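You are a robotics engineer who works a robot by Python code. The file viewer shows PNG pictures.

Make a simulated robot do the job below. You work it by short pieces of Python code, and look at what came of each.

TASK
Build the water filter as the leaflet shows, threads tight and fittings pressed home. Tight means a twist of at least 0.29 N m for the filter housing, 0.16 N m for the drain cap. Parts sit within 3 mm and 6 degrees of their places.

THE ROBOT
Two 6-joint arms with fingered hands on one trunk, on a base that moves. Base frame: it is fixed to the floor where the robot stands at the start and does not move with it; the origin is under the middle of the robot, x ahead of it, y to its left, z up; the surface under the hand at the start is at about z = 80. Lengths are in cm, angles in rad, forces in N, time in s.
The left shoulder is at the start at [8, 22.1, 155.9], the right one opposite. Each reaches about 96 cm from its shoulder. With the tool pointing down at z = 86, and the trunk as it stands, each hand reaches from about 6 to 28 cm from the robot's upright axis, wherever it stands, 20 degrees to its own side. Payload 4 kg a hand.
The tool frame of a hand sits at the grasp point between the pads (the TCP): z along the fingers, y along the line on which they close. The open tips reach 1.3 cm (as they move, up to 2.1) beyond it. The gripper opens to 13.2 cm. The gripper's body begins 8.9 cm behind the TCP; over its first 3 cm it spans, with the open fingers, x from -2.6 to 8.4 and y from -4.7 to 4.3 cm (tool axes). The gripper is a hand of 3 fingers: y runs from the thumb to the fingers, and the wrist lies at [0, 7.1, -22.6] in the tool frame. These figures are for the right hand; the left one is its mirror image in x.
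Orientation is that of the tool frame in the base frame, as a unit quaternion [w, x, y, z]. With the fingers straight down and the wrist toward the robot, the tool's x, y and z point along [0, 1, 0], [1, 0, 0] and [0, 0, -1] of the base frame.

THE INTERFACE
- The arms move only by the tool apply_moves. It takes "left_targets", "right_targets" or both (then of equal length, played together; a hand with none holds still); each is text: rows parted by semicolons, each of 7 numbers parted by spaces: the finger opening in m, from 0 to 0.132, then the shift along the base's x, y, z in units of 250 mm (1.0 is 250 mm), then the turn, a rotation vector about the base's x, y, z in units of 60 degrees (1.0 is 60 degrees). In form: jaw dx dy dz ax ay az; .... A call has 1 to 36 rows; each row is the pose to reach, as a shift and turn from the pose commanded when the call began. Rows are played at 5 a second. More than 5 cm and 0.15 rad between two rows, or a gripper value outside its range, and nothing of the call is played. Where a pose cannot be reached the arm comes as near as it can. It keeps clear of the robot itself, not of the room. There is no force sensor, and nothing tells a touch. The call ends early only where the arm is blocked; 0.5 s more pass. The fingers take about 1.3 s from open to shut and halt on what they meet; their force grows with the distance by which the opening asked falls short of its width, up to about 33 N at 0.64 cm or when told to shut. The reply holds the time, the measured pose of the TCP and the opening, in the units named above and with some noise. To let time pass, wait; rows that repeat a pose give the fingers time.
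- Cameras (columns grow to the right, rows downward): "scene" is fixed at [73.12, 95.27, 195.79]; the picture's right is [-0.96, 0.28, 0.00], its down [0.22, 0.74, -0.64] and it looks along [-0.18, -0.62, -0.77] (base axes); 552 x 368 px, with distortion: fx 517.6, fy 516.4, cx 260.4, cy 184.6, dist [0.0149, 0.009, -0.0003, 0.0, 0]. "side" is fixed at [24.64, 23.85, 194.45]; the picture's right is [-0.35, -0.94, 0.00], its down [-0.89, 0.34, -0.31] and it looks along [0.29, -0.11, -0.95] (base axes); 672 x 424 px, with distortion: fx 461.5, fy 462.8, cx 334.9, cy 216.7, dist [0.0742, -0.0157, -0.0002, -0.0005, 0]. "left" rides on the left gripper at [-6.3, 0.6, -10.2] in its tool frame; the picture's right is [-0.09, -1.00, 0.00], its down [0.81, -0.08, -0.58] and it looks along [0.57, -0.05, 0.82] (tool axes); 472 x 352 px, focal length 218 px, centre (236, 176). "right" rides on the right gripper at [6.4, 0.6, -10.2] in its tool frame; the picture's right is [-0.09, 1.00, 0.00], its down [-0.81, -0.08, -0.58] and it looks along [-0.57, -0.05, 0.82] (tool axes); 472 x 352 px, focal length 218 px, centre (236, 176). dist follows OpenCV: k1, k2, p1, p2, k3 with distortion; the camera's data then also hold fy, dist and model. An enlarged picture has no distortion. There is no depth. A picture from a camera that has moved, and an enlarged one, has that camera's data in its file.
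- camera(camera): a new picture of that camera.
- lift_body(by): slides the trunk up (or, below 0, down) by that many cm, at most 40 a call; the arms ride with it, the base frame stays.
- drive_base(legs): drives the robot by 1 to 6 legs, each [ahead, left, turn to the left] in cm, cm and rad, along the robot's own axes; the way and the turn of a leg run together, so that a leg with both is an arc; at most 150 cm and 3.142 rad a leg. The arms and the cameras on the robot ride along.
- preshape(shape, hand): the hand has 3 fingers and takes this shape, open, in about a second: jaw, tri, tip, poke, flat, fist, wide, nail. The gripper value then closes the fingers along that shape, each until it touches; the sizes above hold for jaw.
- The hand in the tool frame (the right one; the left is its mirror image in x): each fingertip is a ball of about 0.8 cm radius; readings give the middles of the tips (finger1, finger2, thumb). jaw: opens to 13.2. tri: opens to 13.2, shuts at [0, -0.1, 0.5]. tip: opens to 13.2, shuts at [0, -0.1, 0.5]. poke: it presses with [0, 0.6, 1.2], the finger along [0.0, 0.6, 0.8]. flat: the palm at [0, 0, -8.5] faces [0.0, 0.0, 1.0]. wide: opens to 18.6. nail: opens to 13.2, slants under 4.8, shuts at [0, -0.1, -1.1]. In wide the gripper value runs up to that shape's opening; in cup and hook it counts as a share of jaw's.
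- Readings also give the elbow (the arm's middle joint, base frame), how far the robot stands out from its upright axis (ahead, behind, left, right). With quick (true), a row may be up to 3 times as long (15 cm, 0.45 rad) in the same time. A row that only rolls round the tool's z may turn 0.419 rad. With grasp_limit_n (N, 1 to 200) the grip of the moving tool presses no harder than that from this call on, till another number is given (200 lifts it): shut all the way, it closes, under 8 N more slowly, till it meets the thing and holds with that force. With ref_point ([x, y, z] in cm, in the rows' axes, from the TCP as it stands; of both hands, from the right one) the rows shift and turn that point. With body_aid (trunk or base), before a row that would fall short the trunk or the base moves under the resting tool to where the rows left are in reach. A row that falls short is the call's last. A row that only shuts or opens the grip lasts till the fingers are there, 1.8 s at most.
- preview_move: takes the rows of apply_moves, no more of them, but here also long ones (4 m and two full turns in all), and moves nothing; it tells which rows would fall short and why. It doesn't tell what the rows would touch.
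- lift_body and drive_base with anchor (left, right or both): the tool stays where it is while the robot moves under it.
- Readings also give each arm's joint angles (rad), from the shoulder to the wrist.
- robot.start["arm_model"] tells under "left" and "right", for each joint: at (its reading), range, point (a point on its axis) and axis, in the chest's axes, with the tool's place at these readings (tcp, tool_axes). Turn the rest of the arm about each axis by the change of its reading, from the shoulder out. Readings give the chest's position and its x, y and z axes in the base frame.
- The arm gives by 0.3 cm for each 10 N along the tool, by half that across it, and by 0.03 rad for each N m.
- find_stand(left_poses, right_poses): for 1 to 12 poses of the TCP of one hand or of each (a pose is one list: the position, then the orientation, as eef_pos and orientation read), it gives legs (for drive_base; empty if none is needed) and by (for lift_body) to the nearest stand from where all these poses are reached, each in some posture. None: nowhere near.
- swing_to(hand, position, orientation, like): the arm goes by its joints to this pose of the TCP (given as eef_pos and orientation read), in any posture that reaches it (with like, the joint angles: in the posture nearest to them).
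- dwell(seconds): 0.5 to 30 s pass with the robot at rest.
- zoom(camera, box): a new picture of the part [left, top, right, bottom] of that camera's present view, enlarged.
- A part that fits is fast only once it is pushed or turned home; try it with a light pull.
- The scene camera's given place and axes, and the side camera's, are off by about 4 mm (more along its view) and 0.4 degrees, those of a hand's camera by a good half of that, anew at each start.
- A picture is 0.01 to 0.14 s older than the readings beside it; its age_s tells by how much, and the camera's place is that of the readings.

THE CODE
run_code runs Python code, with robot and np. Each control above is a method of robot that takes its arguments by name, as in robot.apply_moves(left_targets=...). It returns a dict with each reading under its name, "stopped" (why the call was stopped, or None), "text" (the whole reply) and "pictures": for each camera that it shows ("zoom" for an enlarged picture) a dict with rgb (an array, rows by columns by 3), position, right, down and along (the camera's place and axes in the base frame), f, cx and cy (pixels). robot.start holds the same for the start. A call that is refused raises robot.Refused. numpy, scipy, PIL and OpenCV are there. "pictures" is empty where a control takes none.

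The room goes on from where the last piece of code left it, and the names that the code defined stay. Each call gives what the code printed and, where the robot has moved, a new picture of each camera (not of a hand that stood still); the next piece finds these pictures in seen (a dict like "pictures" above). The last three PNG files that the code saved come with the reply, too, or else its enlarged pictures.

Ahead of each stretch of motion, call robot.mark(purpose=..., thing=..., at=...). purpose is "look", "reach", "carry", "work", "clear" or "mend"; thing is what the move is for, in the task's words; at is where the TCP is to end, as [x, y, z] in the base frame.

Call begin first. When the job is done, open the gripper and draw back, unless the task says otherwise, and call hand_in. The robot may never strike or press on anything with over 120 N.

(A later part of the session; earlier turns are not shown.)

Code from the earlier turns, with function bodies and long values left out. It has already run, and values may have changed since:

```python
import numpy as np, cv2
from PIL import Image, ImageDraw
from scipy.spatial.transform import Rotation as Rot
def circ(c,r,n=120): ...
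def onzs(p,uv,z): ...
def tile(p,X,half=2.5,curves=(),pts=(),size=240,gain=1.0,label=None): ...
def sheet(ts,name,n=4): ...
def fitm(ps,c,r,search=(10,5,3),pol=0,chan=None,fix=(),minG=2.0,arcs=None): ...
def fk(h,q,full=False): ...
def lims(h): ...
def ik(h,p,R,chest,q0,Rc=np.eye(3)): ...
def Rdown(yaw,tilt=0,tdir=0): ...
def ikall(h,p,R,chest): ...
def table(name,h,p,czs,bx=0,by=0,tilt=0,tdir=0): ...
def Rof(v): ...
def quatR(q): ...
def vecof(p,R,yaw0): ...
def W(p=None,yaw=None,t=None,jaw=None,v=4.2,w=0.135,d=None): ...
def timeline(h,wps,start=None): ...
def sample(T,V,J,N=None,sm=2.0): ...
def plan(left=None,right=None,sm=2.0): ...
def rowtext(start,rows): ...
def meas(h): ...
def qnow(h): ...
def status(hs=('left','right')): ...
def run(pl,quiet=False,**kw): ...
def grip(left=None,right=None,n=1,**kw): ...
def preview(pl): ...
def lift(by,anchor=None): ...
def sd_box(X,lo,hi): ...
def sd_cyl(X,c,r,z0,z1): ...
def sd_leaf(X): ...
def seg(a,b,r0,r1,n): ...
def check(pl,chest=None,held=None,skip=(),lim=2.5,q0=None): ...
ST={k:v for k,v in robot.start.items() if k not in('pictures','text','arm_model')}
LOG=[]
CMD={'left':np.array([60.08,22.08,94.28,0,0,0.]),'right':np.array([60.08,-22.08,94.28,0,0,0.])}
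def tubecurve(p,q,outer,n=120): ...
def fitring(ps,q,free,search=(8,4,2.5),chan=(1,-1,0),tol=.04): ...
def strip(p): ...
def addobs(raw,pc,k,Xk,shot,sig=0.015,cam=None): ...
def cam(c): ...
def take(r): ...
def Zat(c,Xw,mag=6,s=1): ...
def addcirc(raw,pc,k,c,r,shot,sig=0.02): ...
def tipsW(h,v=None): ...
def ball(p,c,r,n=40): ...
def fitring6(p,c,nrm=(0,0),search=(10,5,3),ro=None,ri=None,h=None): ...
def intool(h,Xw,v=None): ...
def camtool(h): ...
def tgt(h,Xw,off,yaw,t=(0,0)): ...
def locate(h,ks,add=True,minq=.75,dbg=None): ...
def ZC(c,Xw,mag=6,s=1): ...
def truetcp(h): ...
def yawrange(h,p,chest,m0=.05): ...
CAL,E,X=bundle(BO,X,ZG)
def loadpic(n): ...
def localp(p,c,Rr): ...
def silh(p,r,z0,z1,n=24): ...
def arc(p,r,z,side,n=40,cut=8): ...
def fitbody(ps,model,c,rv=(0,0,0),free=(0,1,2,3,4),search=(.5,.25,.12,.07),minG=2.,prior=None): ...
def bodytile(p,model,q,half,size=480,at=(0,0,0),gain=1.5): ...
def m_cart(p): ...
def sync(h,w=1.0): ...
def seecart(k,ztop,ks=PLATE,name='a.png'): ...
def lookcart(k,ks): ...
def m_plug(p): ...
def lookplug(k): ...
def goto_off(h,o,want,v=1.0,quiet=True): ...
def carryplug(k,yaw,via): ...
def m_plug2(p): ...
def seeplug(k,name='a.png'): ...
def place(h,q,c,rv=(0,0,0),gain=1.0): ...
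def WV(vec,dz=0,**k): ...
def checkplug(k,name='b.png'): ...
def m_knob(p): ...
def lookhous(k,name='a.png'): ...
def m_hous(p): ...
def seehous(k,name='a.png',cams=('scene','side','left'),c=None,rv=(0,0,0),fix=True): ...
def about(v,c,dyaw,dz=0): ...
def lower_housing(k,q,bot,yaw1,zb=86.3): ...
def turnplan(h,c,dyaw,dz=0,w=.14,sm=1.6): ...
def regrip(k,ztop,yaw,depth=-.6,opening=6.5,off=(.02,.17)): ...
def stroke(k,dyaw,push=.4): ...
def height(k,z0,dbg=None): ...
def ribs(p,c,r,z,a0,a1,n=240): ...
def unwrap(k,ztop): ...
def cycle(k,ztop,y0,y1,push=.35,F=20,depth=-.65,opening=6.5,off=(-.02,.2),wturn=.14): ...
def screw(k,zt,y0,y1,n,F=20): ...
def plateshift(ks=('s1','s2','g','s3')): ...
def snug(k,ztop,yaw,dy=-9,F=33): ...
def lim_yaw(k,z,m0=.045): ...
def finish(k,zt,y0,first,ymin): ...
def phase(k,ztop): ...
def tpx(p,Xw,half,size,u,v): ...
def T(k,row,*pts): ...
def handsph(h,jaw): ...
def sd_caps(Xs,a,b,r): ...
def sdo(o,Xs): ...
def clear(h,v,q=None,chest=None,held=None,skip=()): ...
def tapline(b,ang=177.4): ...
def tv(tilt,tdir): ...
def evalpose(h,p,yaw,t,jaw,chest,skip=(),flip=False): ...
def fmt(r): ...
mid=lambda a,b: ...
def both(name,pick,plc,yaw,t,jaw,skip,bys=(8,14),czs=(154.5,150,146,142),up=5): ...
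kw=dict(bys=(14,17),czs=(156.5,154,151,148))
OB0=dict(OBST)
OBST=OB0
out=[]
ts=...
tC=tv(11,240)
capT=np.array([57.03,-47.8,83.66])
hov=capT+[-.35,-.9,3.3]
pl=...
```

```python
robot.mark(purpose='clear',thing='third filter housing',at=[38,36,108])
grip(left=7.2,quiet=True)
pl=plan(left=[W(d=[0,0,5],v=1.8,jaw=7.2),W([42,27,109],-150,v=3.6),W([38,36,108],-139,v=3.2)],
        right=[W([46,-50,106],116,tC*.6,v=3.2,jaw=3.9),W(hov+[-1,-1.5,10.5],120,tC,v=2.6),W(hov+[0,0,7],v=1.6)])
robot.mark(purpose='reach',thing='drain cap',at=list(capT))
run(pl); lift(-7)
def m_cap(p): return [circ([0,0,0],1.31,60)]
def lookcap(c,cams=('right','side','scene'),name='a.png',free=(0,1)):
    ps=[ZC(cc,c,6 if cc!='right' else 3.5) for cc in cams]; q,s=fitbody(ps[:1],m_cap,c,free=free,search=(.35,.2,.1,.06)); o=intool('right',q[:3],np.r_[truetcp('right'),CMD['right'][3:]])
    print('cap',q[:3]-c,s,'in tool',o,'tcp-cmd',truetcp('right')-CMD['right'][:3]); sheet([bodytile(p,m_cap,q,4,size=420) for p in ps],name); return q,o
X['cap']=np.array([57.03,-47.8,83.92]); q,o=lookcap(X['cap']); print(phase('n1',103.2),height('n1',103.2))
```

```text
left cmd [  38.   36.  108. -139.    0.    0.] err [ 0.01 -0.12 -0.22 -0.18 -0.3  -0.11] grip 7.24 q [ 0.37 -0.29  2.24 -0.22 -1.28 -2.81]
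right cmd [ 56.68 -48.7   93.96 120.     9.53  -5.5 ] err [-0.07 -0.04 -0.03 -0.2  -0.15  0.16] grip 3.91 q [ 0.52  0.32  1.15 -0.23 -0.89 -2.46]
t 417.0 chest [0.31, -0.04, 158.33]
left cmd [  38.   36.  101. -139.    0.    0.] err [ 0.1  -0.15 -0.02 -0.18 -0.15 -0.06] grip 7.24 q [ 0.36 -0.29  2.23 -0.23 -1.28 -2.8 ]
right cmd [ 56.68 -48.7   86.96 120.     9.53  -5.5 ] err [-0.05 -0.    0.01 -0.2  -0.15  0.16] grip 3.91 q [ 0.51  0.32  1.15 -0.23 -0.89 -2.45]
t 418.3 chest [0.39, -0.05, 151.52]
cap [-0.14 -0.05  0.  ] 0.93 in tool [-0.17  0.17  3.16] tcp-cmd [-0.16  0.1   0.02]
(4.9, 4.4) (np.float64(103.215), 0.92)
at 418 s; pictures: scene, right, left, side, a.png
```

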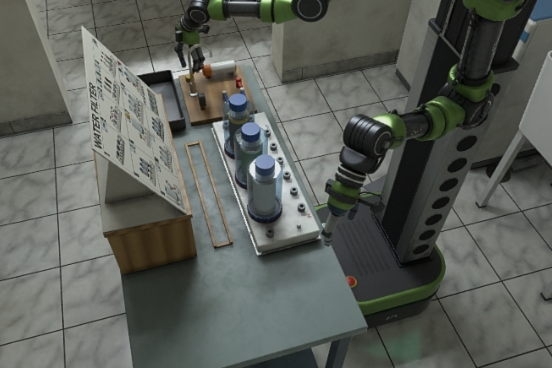

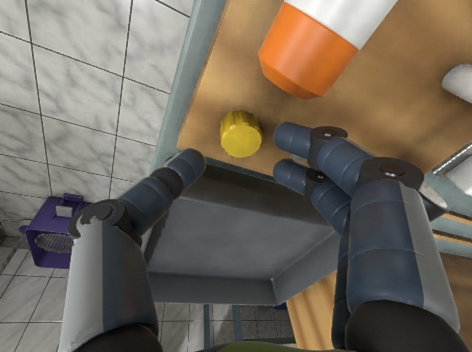

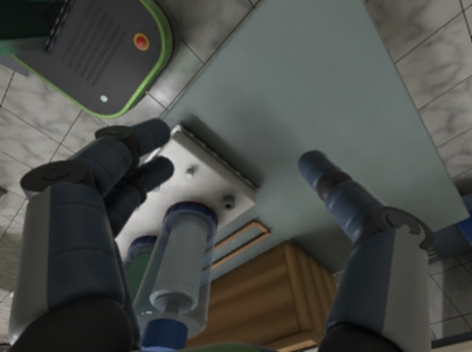

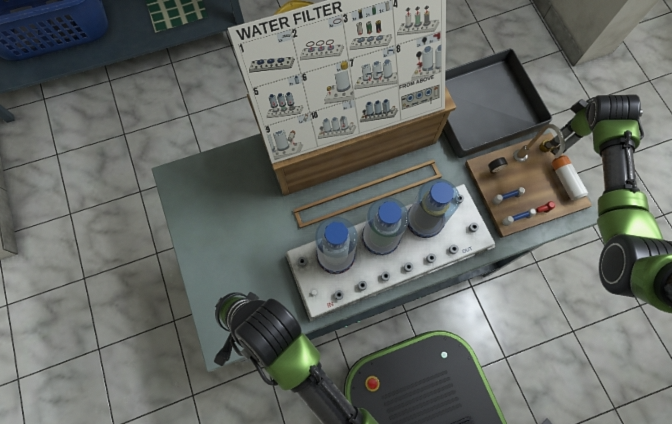

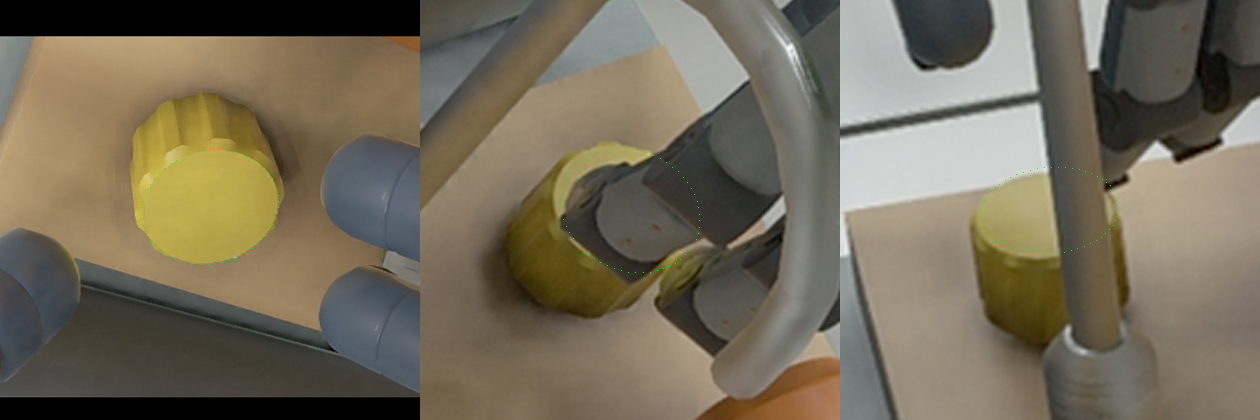

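```python
def goto_pt(h,Xw,off,v=.9,first=.45):
    """bring tool point off onto Xw (as the hand's camera sees things now); sideways first, then straight down"""
    d=np.array(Xw)-(truetcp(h)+Rof(CMD[h])@np.array(off))
    return run(plan(**{h:[W(d=[d[0],d[1],d[2]*first],v=v),W(d=[0,0,d[2]*(1-first)],v=v*.8)]}),quiet=True)
goto_pt('right',[*q[:2],83.25],[-.08,.22,.47])
q,o=lookcap(X['cap']); print(intool('right',[*q[:2],83.25],np.r_[truetcp('right'),CMD['right'][3:]]))
grip(right=1.6,grasp_limit_n=22); print(ST['right_fingertips'])
q,o=lookcap(X['cap'])
```

```text
cap [0.05 0.03 0.  ] 0.93 in tool [-0.29  0.32 -0.01] tcp-cmd [-0.05  0.07  0.17]
[-0.18  0.25  0.64]
right cmd [ 57.04 -48.25  83.66 120.     9.53  -5.5 ] err [-0.15  0.03  0.01 -0.09 -0.    0.09] grip 2.27 q [ 0.5   0.36  0.99 -0.27 -0.77 -2.4 ]
t 422.5 chest [0.3, -0.13, 151.51]
[[1.21, 1.59, 0.36], [-1.09, 2.02, 0.44], [0.0, -1.7, 0.26]]
cap [0.08 0.03 0.  ] 0.95 in tool [-0.39  0.3  -0.2 ] tcp-cmd [-0.1   0.07 -0.03]
at 423 s; pictures: scene, right, side, a.png
```

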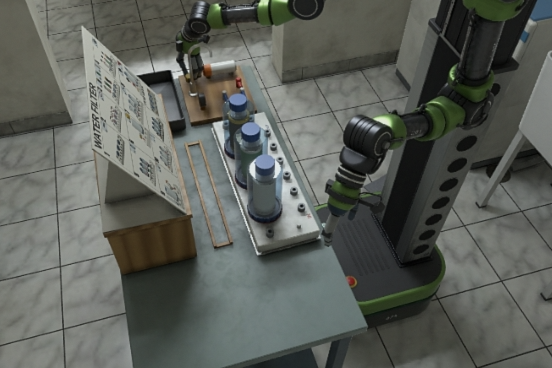

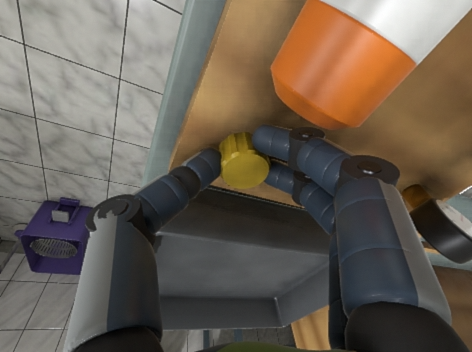

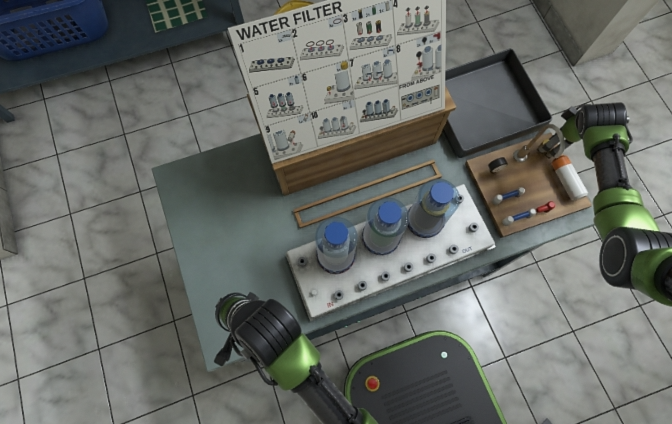

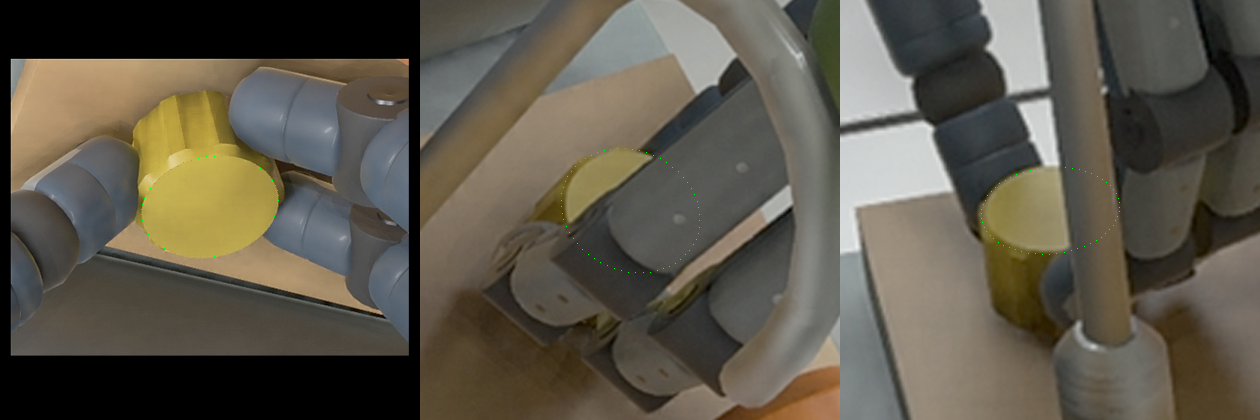

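```python
del OBST['cap']
vG=np.r_[truetcp('right'),CMD['right'][3:]]; offC=intool('right',q[:3],vG); vG0=CMD['right'].copy(); print(offC)
def cappose(dyaw,ztop):
    v=about(np.r_[0,0,0,vG0[3:]],[0,0],dyaw); v[:3]=np.r_[X['dr'][:2],ztop]-Rof(v)@offC; return v
for dy in range(50,-130,-15):
    v=cappose(dy,86.8); r=evalpose('right',v[:3],v[3],v[4:],2.4,[.3,14,156.5],('dr',)); print(120+dy,fmt(r),r and r[2])
pl=plan(right=[W(d=[0,0,2.2],v=.9),W(d=[-.6,-1.2,3.5],v=1.8),W([52,-52,93.5],v=2.6),W([38,-46,93.5],v=3.4)])
check(pl,lim=2.5)
```

```text
[-0.39  0.3  -0.2 ]
170  1.06/-0.8 H1
155  0.91/-0.6 H1
140  0.75/-0.1 H1
125  0.60/ 0.7 H1
110  0.46/ 1.6 H1
95  0.34/ 1.7 s1
80  0.24/ 1.3 s1
65  0.18/ 1.4 s1
50  0.16/ 1.7 s1
35  0.16/ 2.2 s1
20  0.20/ 2.9 s1
5  0.25/ 3.2 H1
right rows 14 ikerr 0.00 margin 0.25 (row 13 joint 5) maxdq 0.11 qend [ 0.72 -0.15  1.9  -0.06 -1.13 -2.75] {'table': (2.3, 0, 20), 'board': (0.2, 0, 20), 'post': (0.9, 0, 3), 'tap': (2.3, 0, 14), 'hook': (1.9, 0, 36)}
arm-arm 26.8
at 423 s; pictures: none, as the robot has not moved
```

```python
robot.mark(purpose='carry',thing='drain cap',at=[41.9,22.1,86])
run(pl); assert 2.0<ST['right_grip_width']<2.6
lift(5)
def drive(dy):
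    b0=np.array(ST['robot x, y, heading']); m0={h:meas(h)-CMD[h] for h in CMD}
    r=robot.drive_base(legs=[[0,dy,0]]); take(r); LOG.append(r['text']); b1=np.array(ST['robot x, y, heading']); print(b0,b1,r['stopped'],ST['chest axes'])
    for h in CMD:
        v=about(CMD[h]-np.r_[b0[:2],0,0,0,0],[0,0],np.degrees(b1[2]-b0[2])); v[:2]+=b1[:2]; CMD[h]=v
    status()
drive(14)
```

```text
right cmd [ 38.   -46.    93.5  120.     9.53  -5.5 ] err [-0.08 -0.09  0.15 -0.09 -0.12  0.06] grip 2.26 q [ 0.73 -0.15  1.91 -0.06 -1.13 -2.75]
t 425.8 chest [0.21, -0.1, 151.51]
left cmd [  38.   36.  106. -139.    0.    0.] err [-0.01 -0.08 -0.37 -0.18 -0.3  -0.11] grip 7.24 q [ 0.36 -0.29  2.23 -0.23 -1.28 -2.8 ]
right cmd [ 38.   -46.    98.5  120.     9.53  -5.5 ] err [-0.04 -0.02  0.02 -0.09 -0.    0.09] grip 2.26 q [ 0.73 -0.15  1.91 -0.06 -1.14 -2.75]
t 426.9 chest [0.09, 0.02, 156.48]
[-0.04 -0.17 -0.  ] [ 0.14 13.83 -0.  ] None [[1.0, -0.0013, -0.0011], [0.0013, 1.0, 0.0011], [0.0011, -0.0011, 1.0]]
left cmd [  38.07   50.11  106.   -138.83    0.      0.  ] err [ 0.08 -0.18 -0.29 -0.46  0.    0.  ] grip 7.24 q [ 0.36 -0.29  2.23 -0.23 -1.28 -2.8 ]
right cmd [ 38.32 -31.89  98.5  120.17   9.54  -5.47] err [-0.5  -0.36  0.04 -0.37 -0.02  0.05] grip 2.26 q [ 0.73 -0.15  1.91 -0.06 -1.14 -2.75]
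t 429.2 chest [0.29, 13.91, 156.38]
at 429 s; pictures: scene, right, left, side
```

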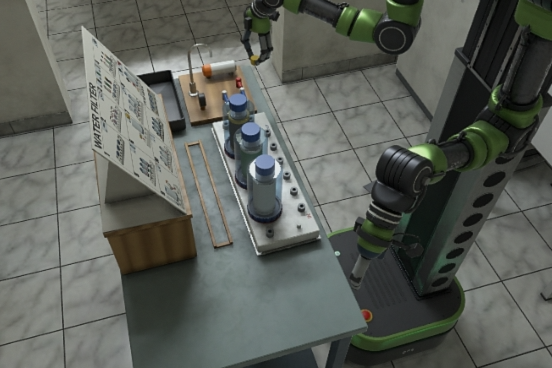

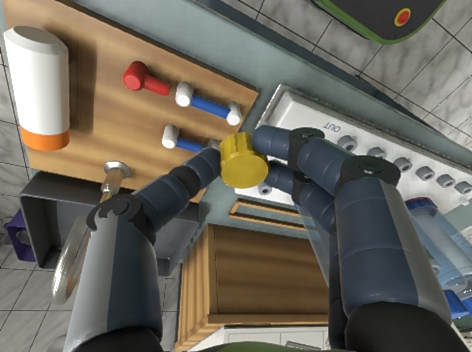

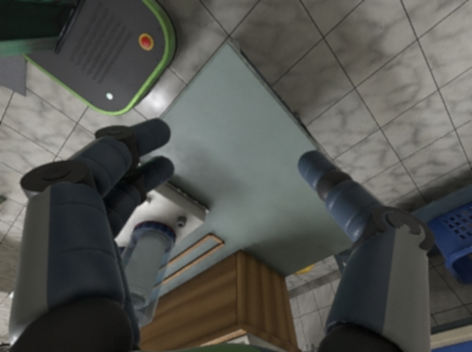

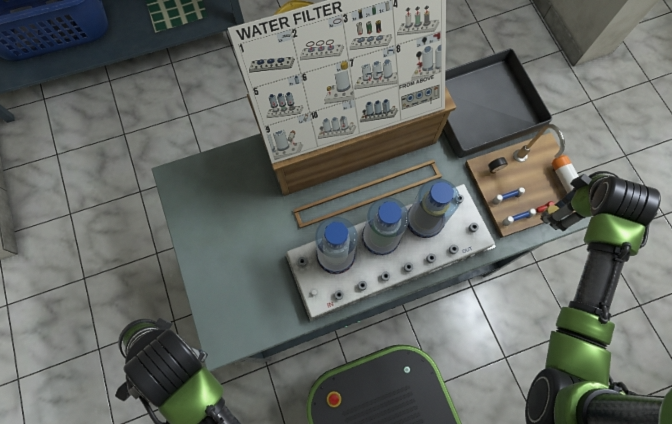

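```python
CMD['left'][3]=-139.1; CMD['right'][3]=119.9
locate('right',['s6','s5','s4','s3'],add=False); print(sync('right'))
vG0[3]=119.9
v=cappose(5,85.19+.9+1.95)
pl=plan(right=[W([35,-12,97],122,v=3.8),W([35.5,12,94],124,v=4),WV(v+[-1.5,0,0,0,0,0],3,v=3),WV(v,1,v=1.4),WV(v,v=.9)])
check(pl,lim=3)
run(pl)
def m_cap2(p): return [circ([0,0,0],1.31,60),arc(p,1.45,-1.93,'near',30)]+silh(p,1.47,-.4,-1.7,8)
def seecap(name='a.png',c=None):
    locate('right',['s1','s2','g','s3'],add=False); c=truetcp('right')+Rof(CMD['right'])@offC if c is None else c
    ps=[ZC('right',c,3.5),ZC('scene',c),ZC('side',c)]; q,s=fitbody(ps,m_cap2,c,search=(.25,.15,.08),minG=1.5); bot=q[:3]+Rot.from_rotvec(q[3:]).apply([0,0,-1.95])
    print('top',q[:3]-[*X['dr'][:2],0],'tilt',np.degrees(q[3:5]),s,'bottom',bot-[*X['dr'][:2],0],'tcp-cmd',truetcp('right')-CMD['right'][:3],'in tool',intool('right',q[:3],np.r_[truetcp('right'),CMD['right'][3:]]))
    sheet([bodytile(p,m_cap2,q,4,at=(0,0,-1.5),size=440) for p in ps],name); return q,bot
q,bot=seecap()
```

```text
right fix on ['s6', 's4', 's3'] shift [-0.01  0.01  0.03] turn [-0.    0.04 -0.02] res 0.005
[-0.4  -0.18  0.01]
right rows 21 ikerr 0.00 margin 0.26 (row 0 joint 5) maxdq 0.18 qend [-0.85  0.15  1.26 -0.62 -1.45 -1.17] {'plate': (2.2, 20, 20), 'H1': (0.7, 19, 30), 'H1k': (2.8, 20, 30), 'dr': (1.4, 20, 20)}
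arm-arm 14.0
right cmd [ 41.59  21.96  87.75 124.9    9.97  -4.65] err [ 0.    0.05  0.19 -0.07 -0.28  0.23] grip 2.19 q [-0.86  0.14  1.27 -0.62 -1.46 -1.18]
t 434.2 chest [0.24, 14.1, 156.43]
right fix on ['s1', 'g'] shift [ 0.16  0.   -0.  ] turn [-0.01 -0.   -0.02] res 0.004
top [ 0.01 -0.06 88.27] tilt [3.73 1.27] 0.56 bottom [-0.03  0.06 86.33] tcp-cmd [0.03 0.04 0.13] in tool [-0.33  0.23 -0.32]
at 434 s; pictures: scene, right, side, a.png
```

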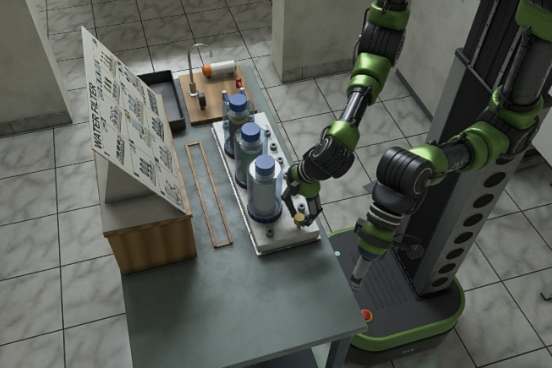

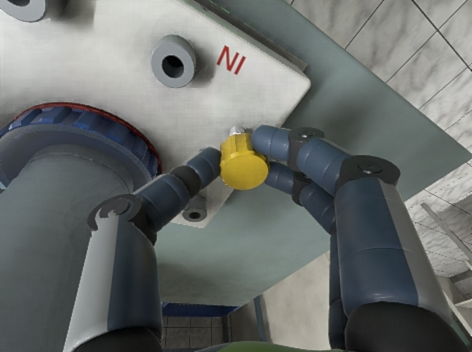

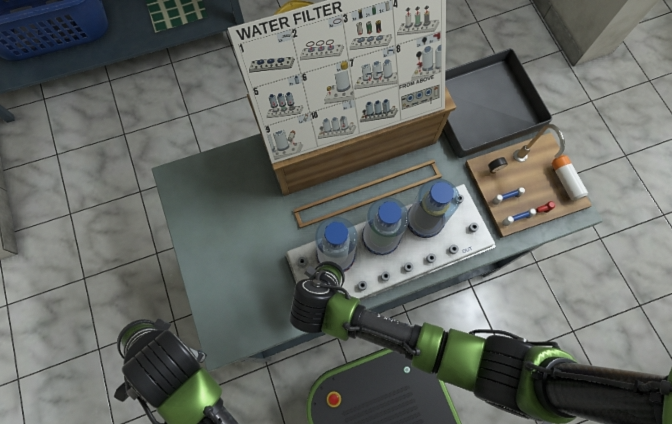

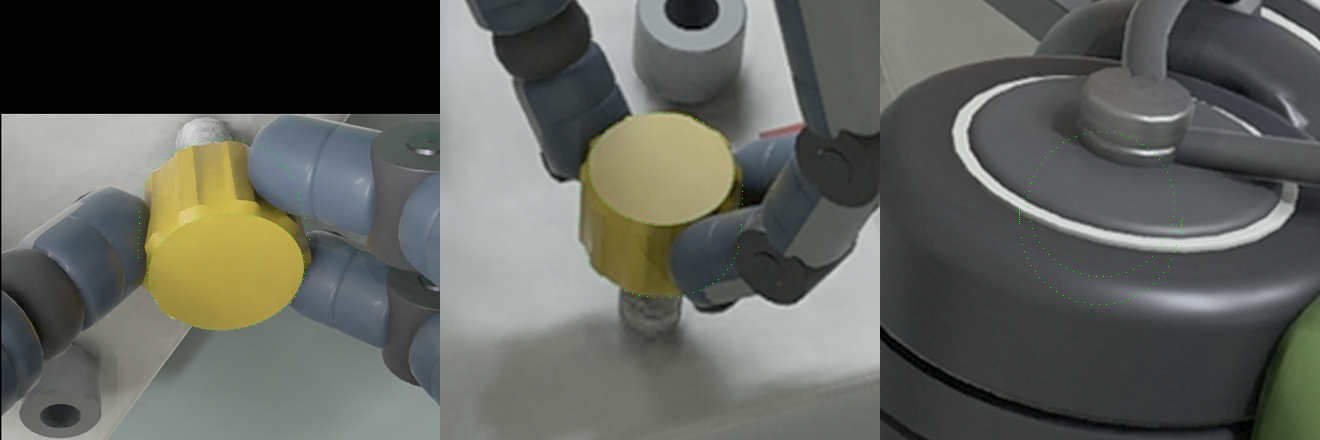

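```python
ps=[ZC('right',q[:3],5),ZC('scene',q[:3])]
for rr in(1.29,1.31,1.33):
    m=lambda p:[circ([0,0,0],rr,90)]
    for sub in(ps,ps[:1]):
        q2,s=fitbody(sub,m,q[:3],q[3:],search=(.08,.05,.04),minG=2); print(rr,len(sub),q2[:3]-[*X['dr'][:2],0],np.degrees(q2[3:5]),s)
m=lambda p:[circ([0,0,0],1.31,90)]
q2,s=fitbody(ps,m,q[:3],q[3:],search=(.08,.05,.04),minG=2); sheet([bodytile(p,m,q2,2.2,size=560) for p in ps],'a.png')
```

```text
1.29 2 [ 0.01 -0.06 88.27] [ 2.76 -0.07] 0.94
1.29 1 [-0.03 -0.1  88.32] [3.27 0.25] 0.96
1.31 2 [ 0.01 -0.07 88.27] [3.15 0.69] 0.98
1.31 1 [ 0.08 -0.01 88.18] [3.26 0.23] 0.94
1.33 2 [ 0.02 -0.08 88.24] [4.7  1.51] 0.82
1.33 1 [ 0.18  0.07 88.05] [3.29 0.22] 0.96
at 434 s; pictures: a.png
```

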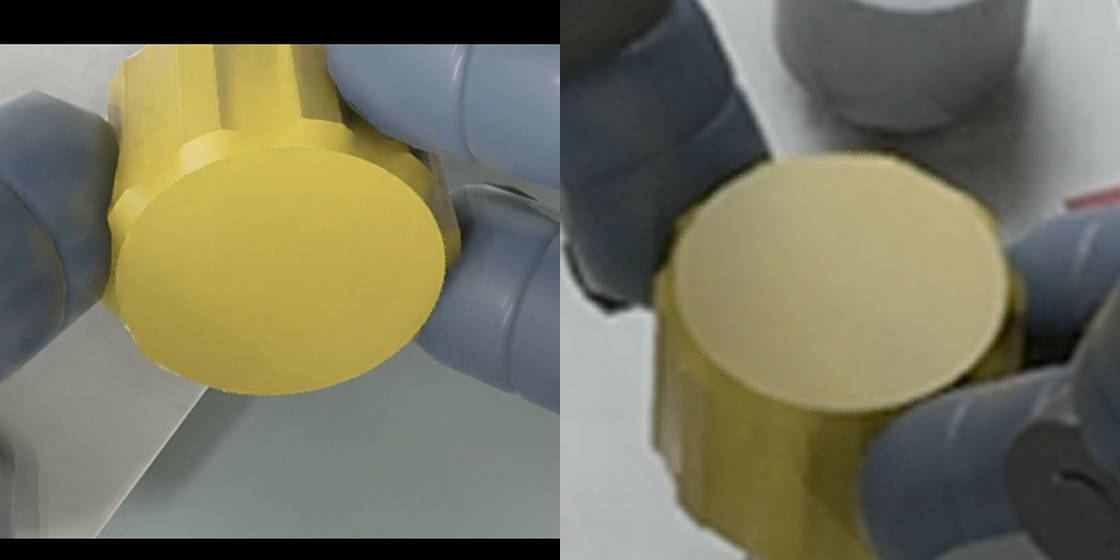

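```python
q2[3:5]=np.radians([3.2,.35]); offC=intool('right',q2[:3],np.r_[truetcp('right'),CMD['right'][3:]])
v=place('right',q2,[*X['dr'][:2],86.6])
run(plan(right=[WV(v,1.1,v=.5,w=.03),WV(v,v=.4)],sm=1.2))
def seecap(name='a.png',c=None,cams=('right','scene')):
    locate('right',['s1','s2','g','s3'],add=False); c=truetcp('right')+Rof(CMD['right'])@offC if c is None else c
    m=lambda p:[circ([0,0,0],1.305,90)]
    ps=[ZC(cc,c,5 if cc=='right' else 6) for cc in cams]; q,s=fitbody(ps,m,c,search=(.3,.15,.08,.05),minG=2)
    print('top',q[:3]-[*X['dr'][:2],0],'tilt',np.degrees(q[3:5]),s,'tcp-cmd',truetcp('right')-CMD['right'][:3],'in tool',intool('right',q[:3],np.r_[truetcp('right'),CMD['right'][3:]]))
    sheet([bodytile(p,m,q,3.5,at=(0,0,-1),size=500) for p in ps],name); return q
q=seecap()
```

```text
right cmd [ 41.58  21.99  86.1  125.06   6.78  -4.98] err [-0.04  0.15 -0.   -0.15  0.14  0.18] grip 2.24 q [-0.88  0.18  1.16 -0.66 -1.45 -1.13]
t 436.0 chest [0.24, 14.15, 156.43]
right fix on ['s1', 'g'] shift [ 0.11 -0.06  0.04] turn [-0.01 -0.01 -0.02] res 0.003
top [ 0.05  0.08 86.53] tilt [-0.21  0.35] 0.95 tcp-cmd [0.06 0.05 0.01] in tool [-0.4   0.28 -0.36]
at 436 s; pictures: scene, right, side, a.png
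```

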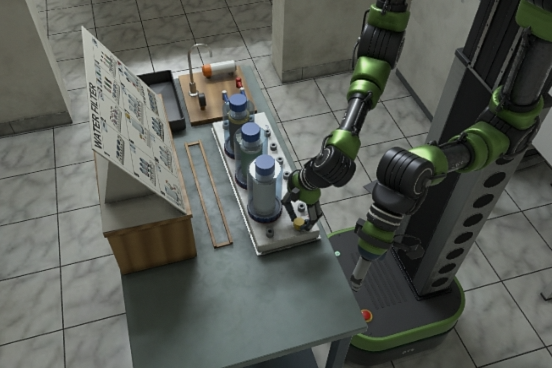

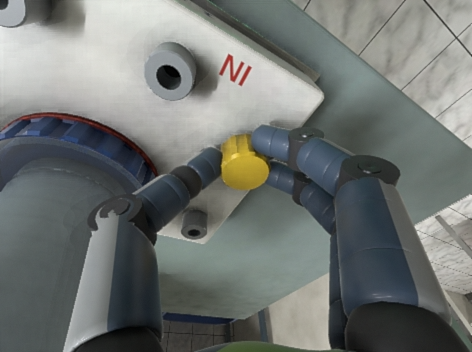

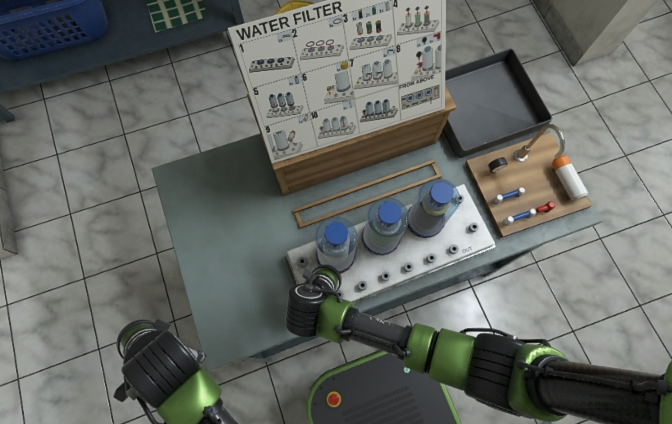

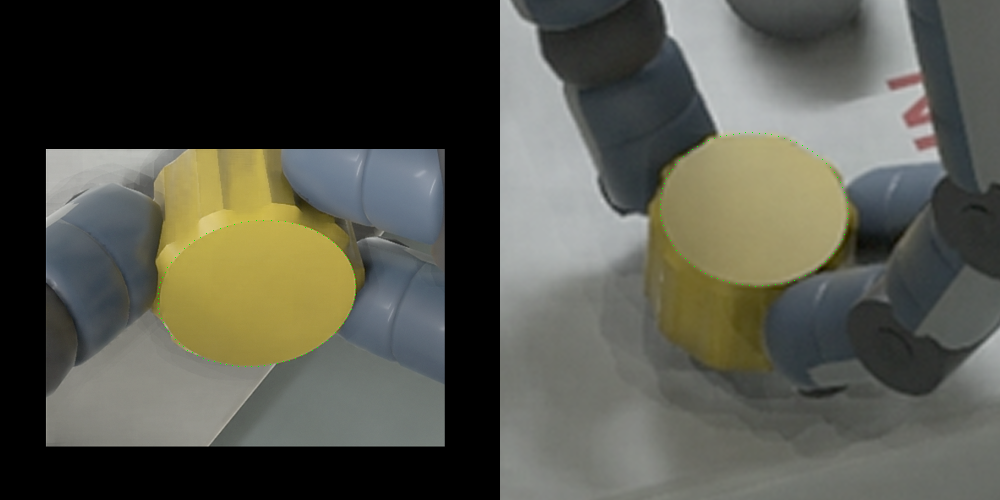

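```python
run(plan(right=[W(d=[-.03,-.05,-.55],v=.35)],sm=1.0))
q=seecap()
```

```text
right cmd [ 41.55  21.94  85.55 125.06   6.78  -4.98] err [ 0.09  0.14  0.46 -0.15  0.21 -0.04] grip 2.24 q [-0.88  0.18  1.15 -0.66 -1.44 -1.13]
t 436.9 chest [0.08, 14.09, 156.56]
right fix on ['s1', 'g'] shift [0.09 0.04 0.03] turn [-0.02 -0.01  0.  ] res 0.002
top [ 0.05  0.09 86.52] tilt [-0.44  0.31] 0.95 tcp-cmd [0.07 0.07 0.42] in tool [-0.45  0.31 -0.48]
at 437 s; pictures: scene, side, a.png
```

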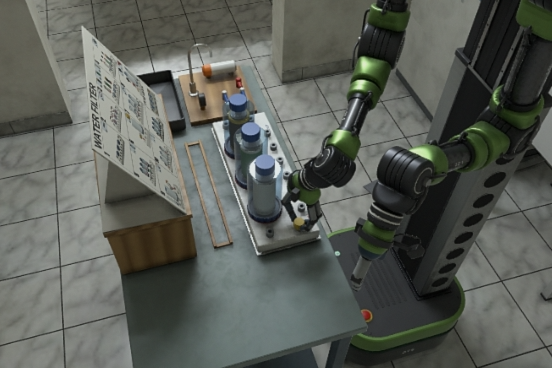

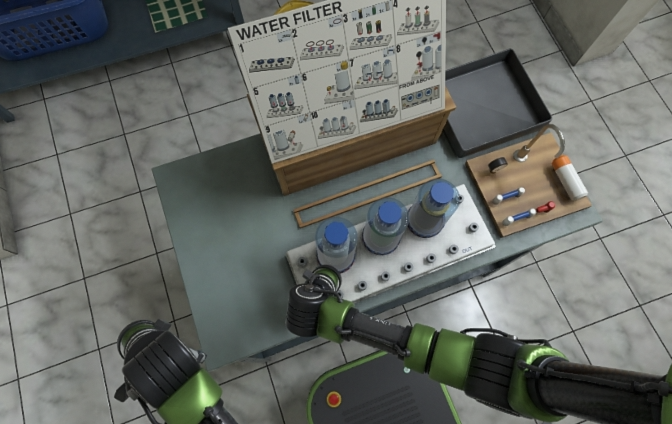

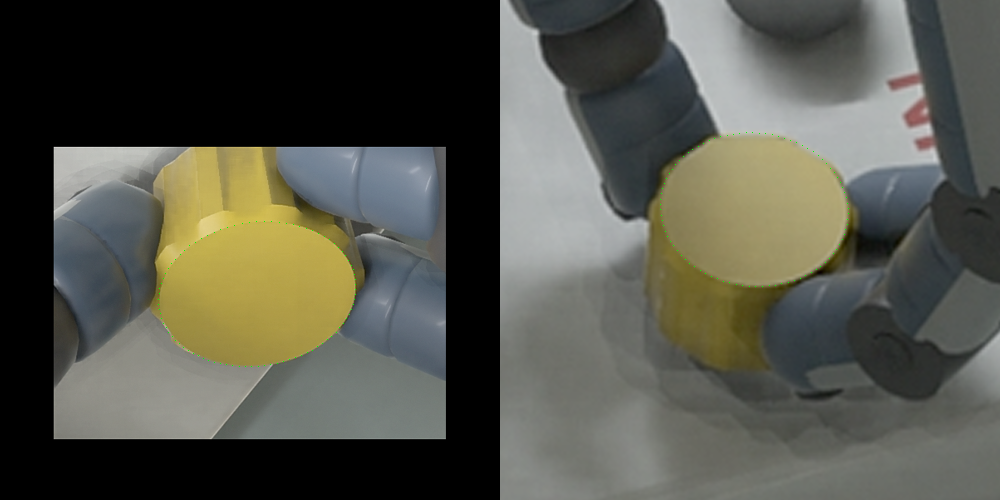

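```python
cD=X['dr'][:2]+[.04,.07]
robot.mark(purpose='work',thing='drain cap',at=[41.7,22.4,85.6])
pl=turnplan('right',cD,-120,.1); check(pl,lim=2)
run(pl)
q=seecap(c=np.r_[cD,86.42])
```

```text
right rows 17 ikerr 0.00 margin 0.20 (row 9 joint 4) maxdq 0.12 qend [-0.72  0.59  0.49  0.28 -1.69  0.63] {'plate': (0.1, 5, 0), 's1': (1.2, 6, 22), 'H1': (1.3, 0, 30), 'dr': (0.1, 12, 10)}
arm-arm 10.6
right cmd [41.43 22.89 85.65  5.06 -7.7  -3.38] err [-0.04  0.08  0.18 -0.1  -0.19  0.2 ] grip 2.27 q [-0.72  0.55  0.59  0.28 -1.74  0.65]
t 440.9 chest [0.2, 14.2, 156.52]
right fix on ['s1', 's2', 's3'] shift [ 0.11 -0.16 -0.1 ] turn [ 0.15  0.03 -0.  ] res 0.013
top [ 0.06  0.12 86.48] tilt [0.47 0.31] 0.83 tcp-cmd [0.07 0.03 0.27] in tool [-0.51  0.27 -0.48]
at 441 s; pictures: scene, right, side, a.png
```

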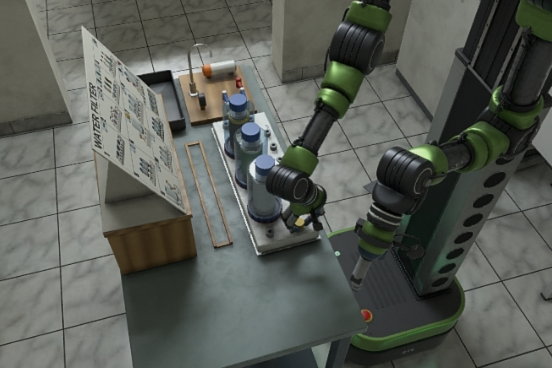

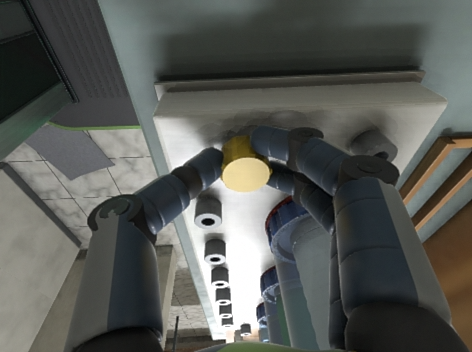

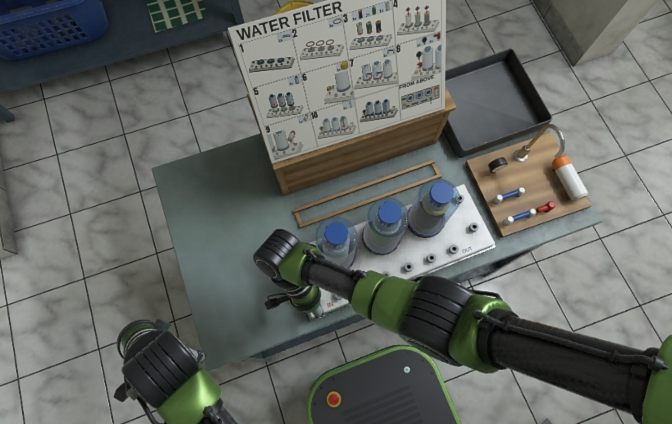

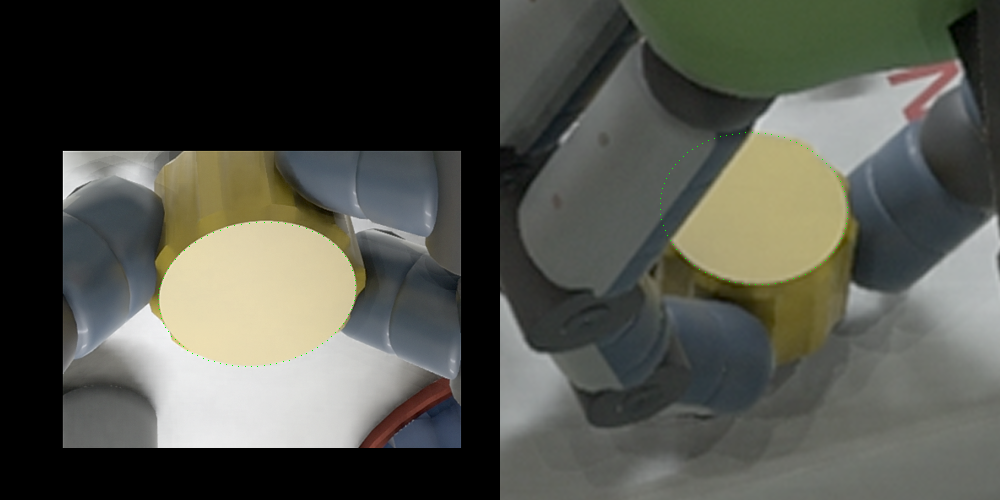

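```python
cD=X['dr'][:2]+[.055,.09]; BR=np.array([.06,.05,.03])
def capheight(z0,name=None):
    c=np.r_[cD,z0]; m=lambda p:[circ([0,0,0],1.305,90)]; p=ZC('scene',c)
    q,s=fitbody([p],m,c,free=(2,),search=(.2,.1,.06),minG=4)
    if name: sheet([bodytile(p,m,q,3,size=400)],name)
    return round(q[2],3),s
def capribs(zt):
    c=np.r_[cD,zt]; p=ZC('right',c,5); q,s=fitbody([p],lambda p:[circ([0,0,0],1.305,90)],c,free=(0,1),search=(.3,.15,.06)); a=CMD['right'][3]+90
    A=ribs(p,q[:3],1.45,q[2]-np.linspace(0,1.9,50),a-70,a+70,560); return np.repeat((255*(A-A.min())/(np.ptp(A)+1e-6))[...,None],3,2).astype('uint8')
def capcycle(zt,y0,y1,F=22,push=.22,drop=.11,opening=3.9):
    h='right'; P=lambda y,dz=0:tgt(h,[*cD,zt+dz],[-.15,.27,-.17],y)-BR; ya=CMD[h][3]
    A=np.r_[P(ya),ya,0,0,opening]; A0=np.r_[CMD[h],opening]; A0[2]=max(A0[2],A[2]-.1)
    first=sample(*timeline(h,[WV(A,v=.5,w=.1)],A0),sm=.5) if np.abs(CMD[h][4:]).max()>1 else A[None]
    back=sample(*timeline(h,[W(P(y),y,w=.148) for y in np.linspace(ya,y0,13)[1:]],A),sm=1.4)
    B=np.r_[back[-1,:6],1.6]; pl={h:np.vstack([A0,first,back,back[-1],B])}
    run(pl,quiet=True,grasp_limit_n=F); e0=meas(h)-CMD[h]; U=[capribs(zt)]; g0=ST['right_grip_width']
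    fs=np.linspace(1/12,1,12); run(plan(right=[W(P(y0+(y1-y0)*f,-push*min(1,f*5)-drop*f),y0+(y1-y0)*f,w=.14) for f in fs],sm=1.6),quiet=True)
    z,s=capheight(zt-drop,'b.png'); U.append(capribs(z)); Image.fromarray(np.vstack(U)).resize((1120,200)).save('a.png')
    print('turned',y1-y0,'top',z,s,'err',e0,meas(h)-CMD[h],'grip',g0,ST['right_grip_width'],ST['right_fingertips']); return z
print(capheight(86.45))
zc=capcycle(86.45,176,6)
```

```text
(np.float64(86.463), 0.7)
turned -170 top 86.385 0.89 err [-0.14 -0.02  0.06 -0.21 -0.24  0.09] [ 0.05  0.22  0.05  0.   -0.09  0.08] grip 2.39 2.35 [[1.18, 1.37, 0.24], [-1.24, 2.07, 0.39], [0.02, -1.65, 0.28]]
at 453 s; pictures: scene, right, side, b.png, a.png
```

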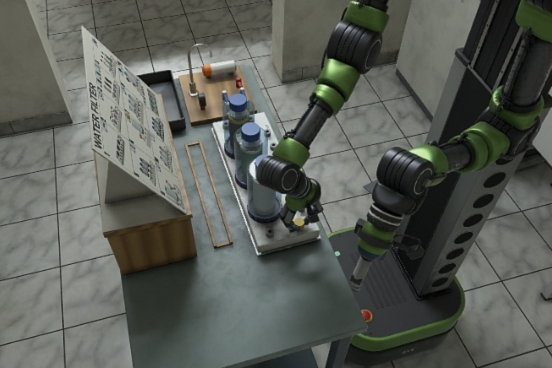

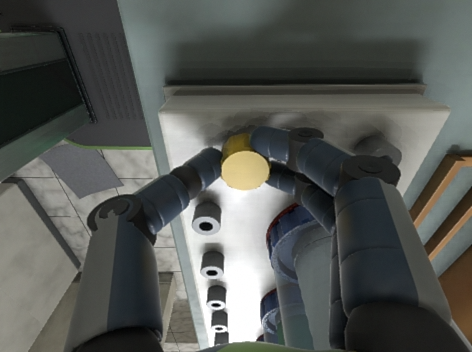

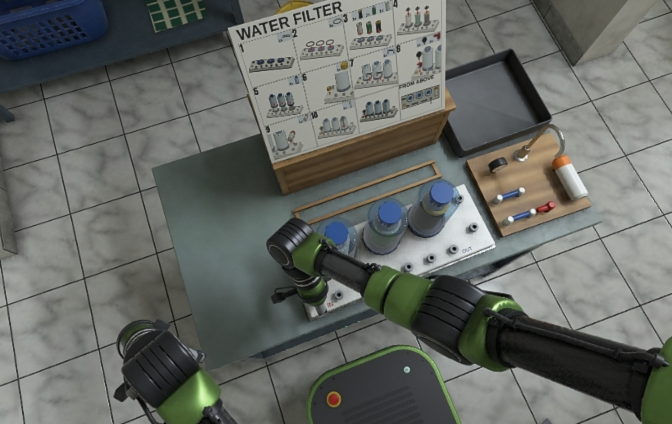

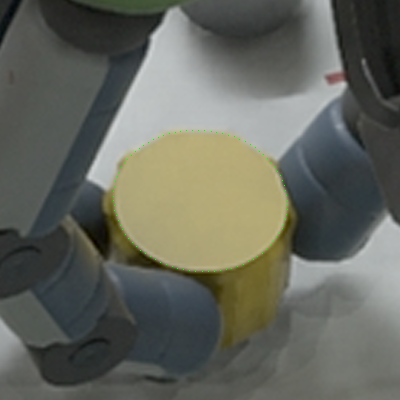

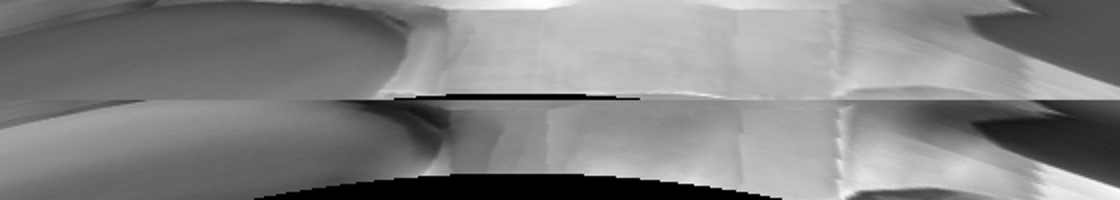

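```python
def capcycle(zt,y0,y1,F=22,push=.22,drop=.08,opening=3.9):
    h='right'; P=lambda y,dz=0:tgt(h,[*cD,zt+dz],[0,.25,-.17],y)-(BR0+(BR1-BR0)*(176-y)/170); ya=CMD[h][3]
    A=np.r_[P(ya),ya,0,0,opening]; A0=np.r_[CMD[h],opening]; A0[2]=max(A0[2],A[2]-.1)
    back=sample(*timeline(h,[W(P(y),y,w=.148) for y in np.linspace(ya,y0,13)[1:]],A),sm=1.4)
    B=np.r_[back[-1,:6],1.6]; pl={h:np.vstack([A0,A,back,back[-1],B])}
    run(pl,quiet=True,grasp_limit_n=F); e0=meas(h)-CMD[h]; U=[capribs(zt)]; t0=ST['right_fingertips']
    fs=np.linspace(1/12,1,12); run(plan(right=[W(P(y0+(y1-y0)*f,-push*min(1,f*5)-drop*f),y0+(y1-y0)*f,w=.14) for f in fs],sm=1.6),quiet=True)
    z,s=capheight(zt-drop,'b.png'); U.append(capribs(z)); UU.append(np.vstack(U+[U[0][:4]*0])); Image.fromarray(np.vstack(UU[-3:])).resize((1120,208*len(UU[-3:]))).save('a.png')
    print('turned',y1-y0,'top',z,s,'err',e0,meas(h)-CMD[h],'tips',t0,ST['right_fingertips']); return z
BR0=np.array([0,-.02,.03]); BR1=np.array([.06,.15,.03]); UU=[]
for i in range(3):
    z=capcycle(zc,176,6); dr=zc-z; zc=z
    if dr<.05 or meas('right')[3]-CMD['right'][3]>.4: print('resists'); break
```

```text
turned -170 top 86.29 0.91 err [-0.03 -0.11 -0.16 -0.3  -0.07  0.25] [-0.02  0.35  0.14  0.16 -0.16 -0.01] tips [[1.25, 1.45, 0.38], [-1.22, 1.86, 0.47], [0.02, -1.68, 0.31]] [[1.15, 1.64, 0.49], [-1.22, 1.86, 0.47], [0.02, -1.68, 0.31]]
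turned -170 top 86.221 0.9 err [ 0.04 -0.18  0.15  0.03  0.08  0.08] [-0.12  0.33  0.17  0.24 -0.17  0.15] tips [[1.15, 1.64, 0.49], [-1.19, 1.79, 0.4], [0.02, -1.68, 0.31]] [[1.15, 1.64, 0.49], [-1.19, 1.79, 0.4], [-0.03, -1.56, 0.25]]
turned -170 top 86.136 0.89 err [-0.08  0.01  0.22  0.11 -0.24  0.09] [-0.05  0.22  0.17 -0.16 -0.01  0.16] tips [[1.28, 1.68, 0.5], [-1.16, 1.82, 0.43], [0.04, -1.7, 0.23]] [[1.28, 1.68, 0.5], [-1.2, 1.83, 0.39], [0.04, -1.61, 0.3]]
at 490 s; pictures: scene, right, side, b.png, a.png
```

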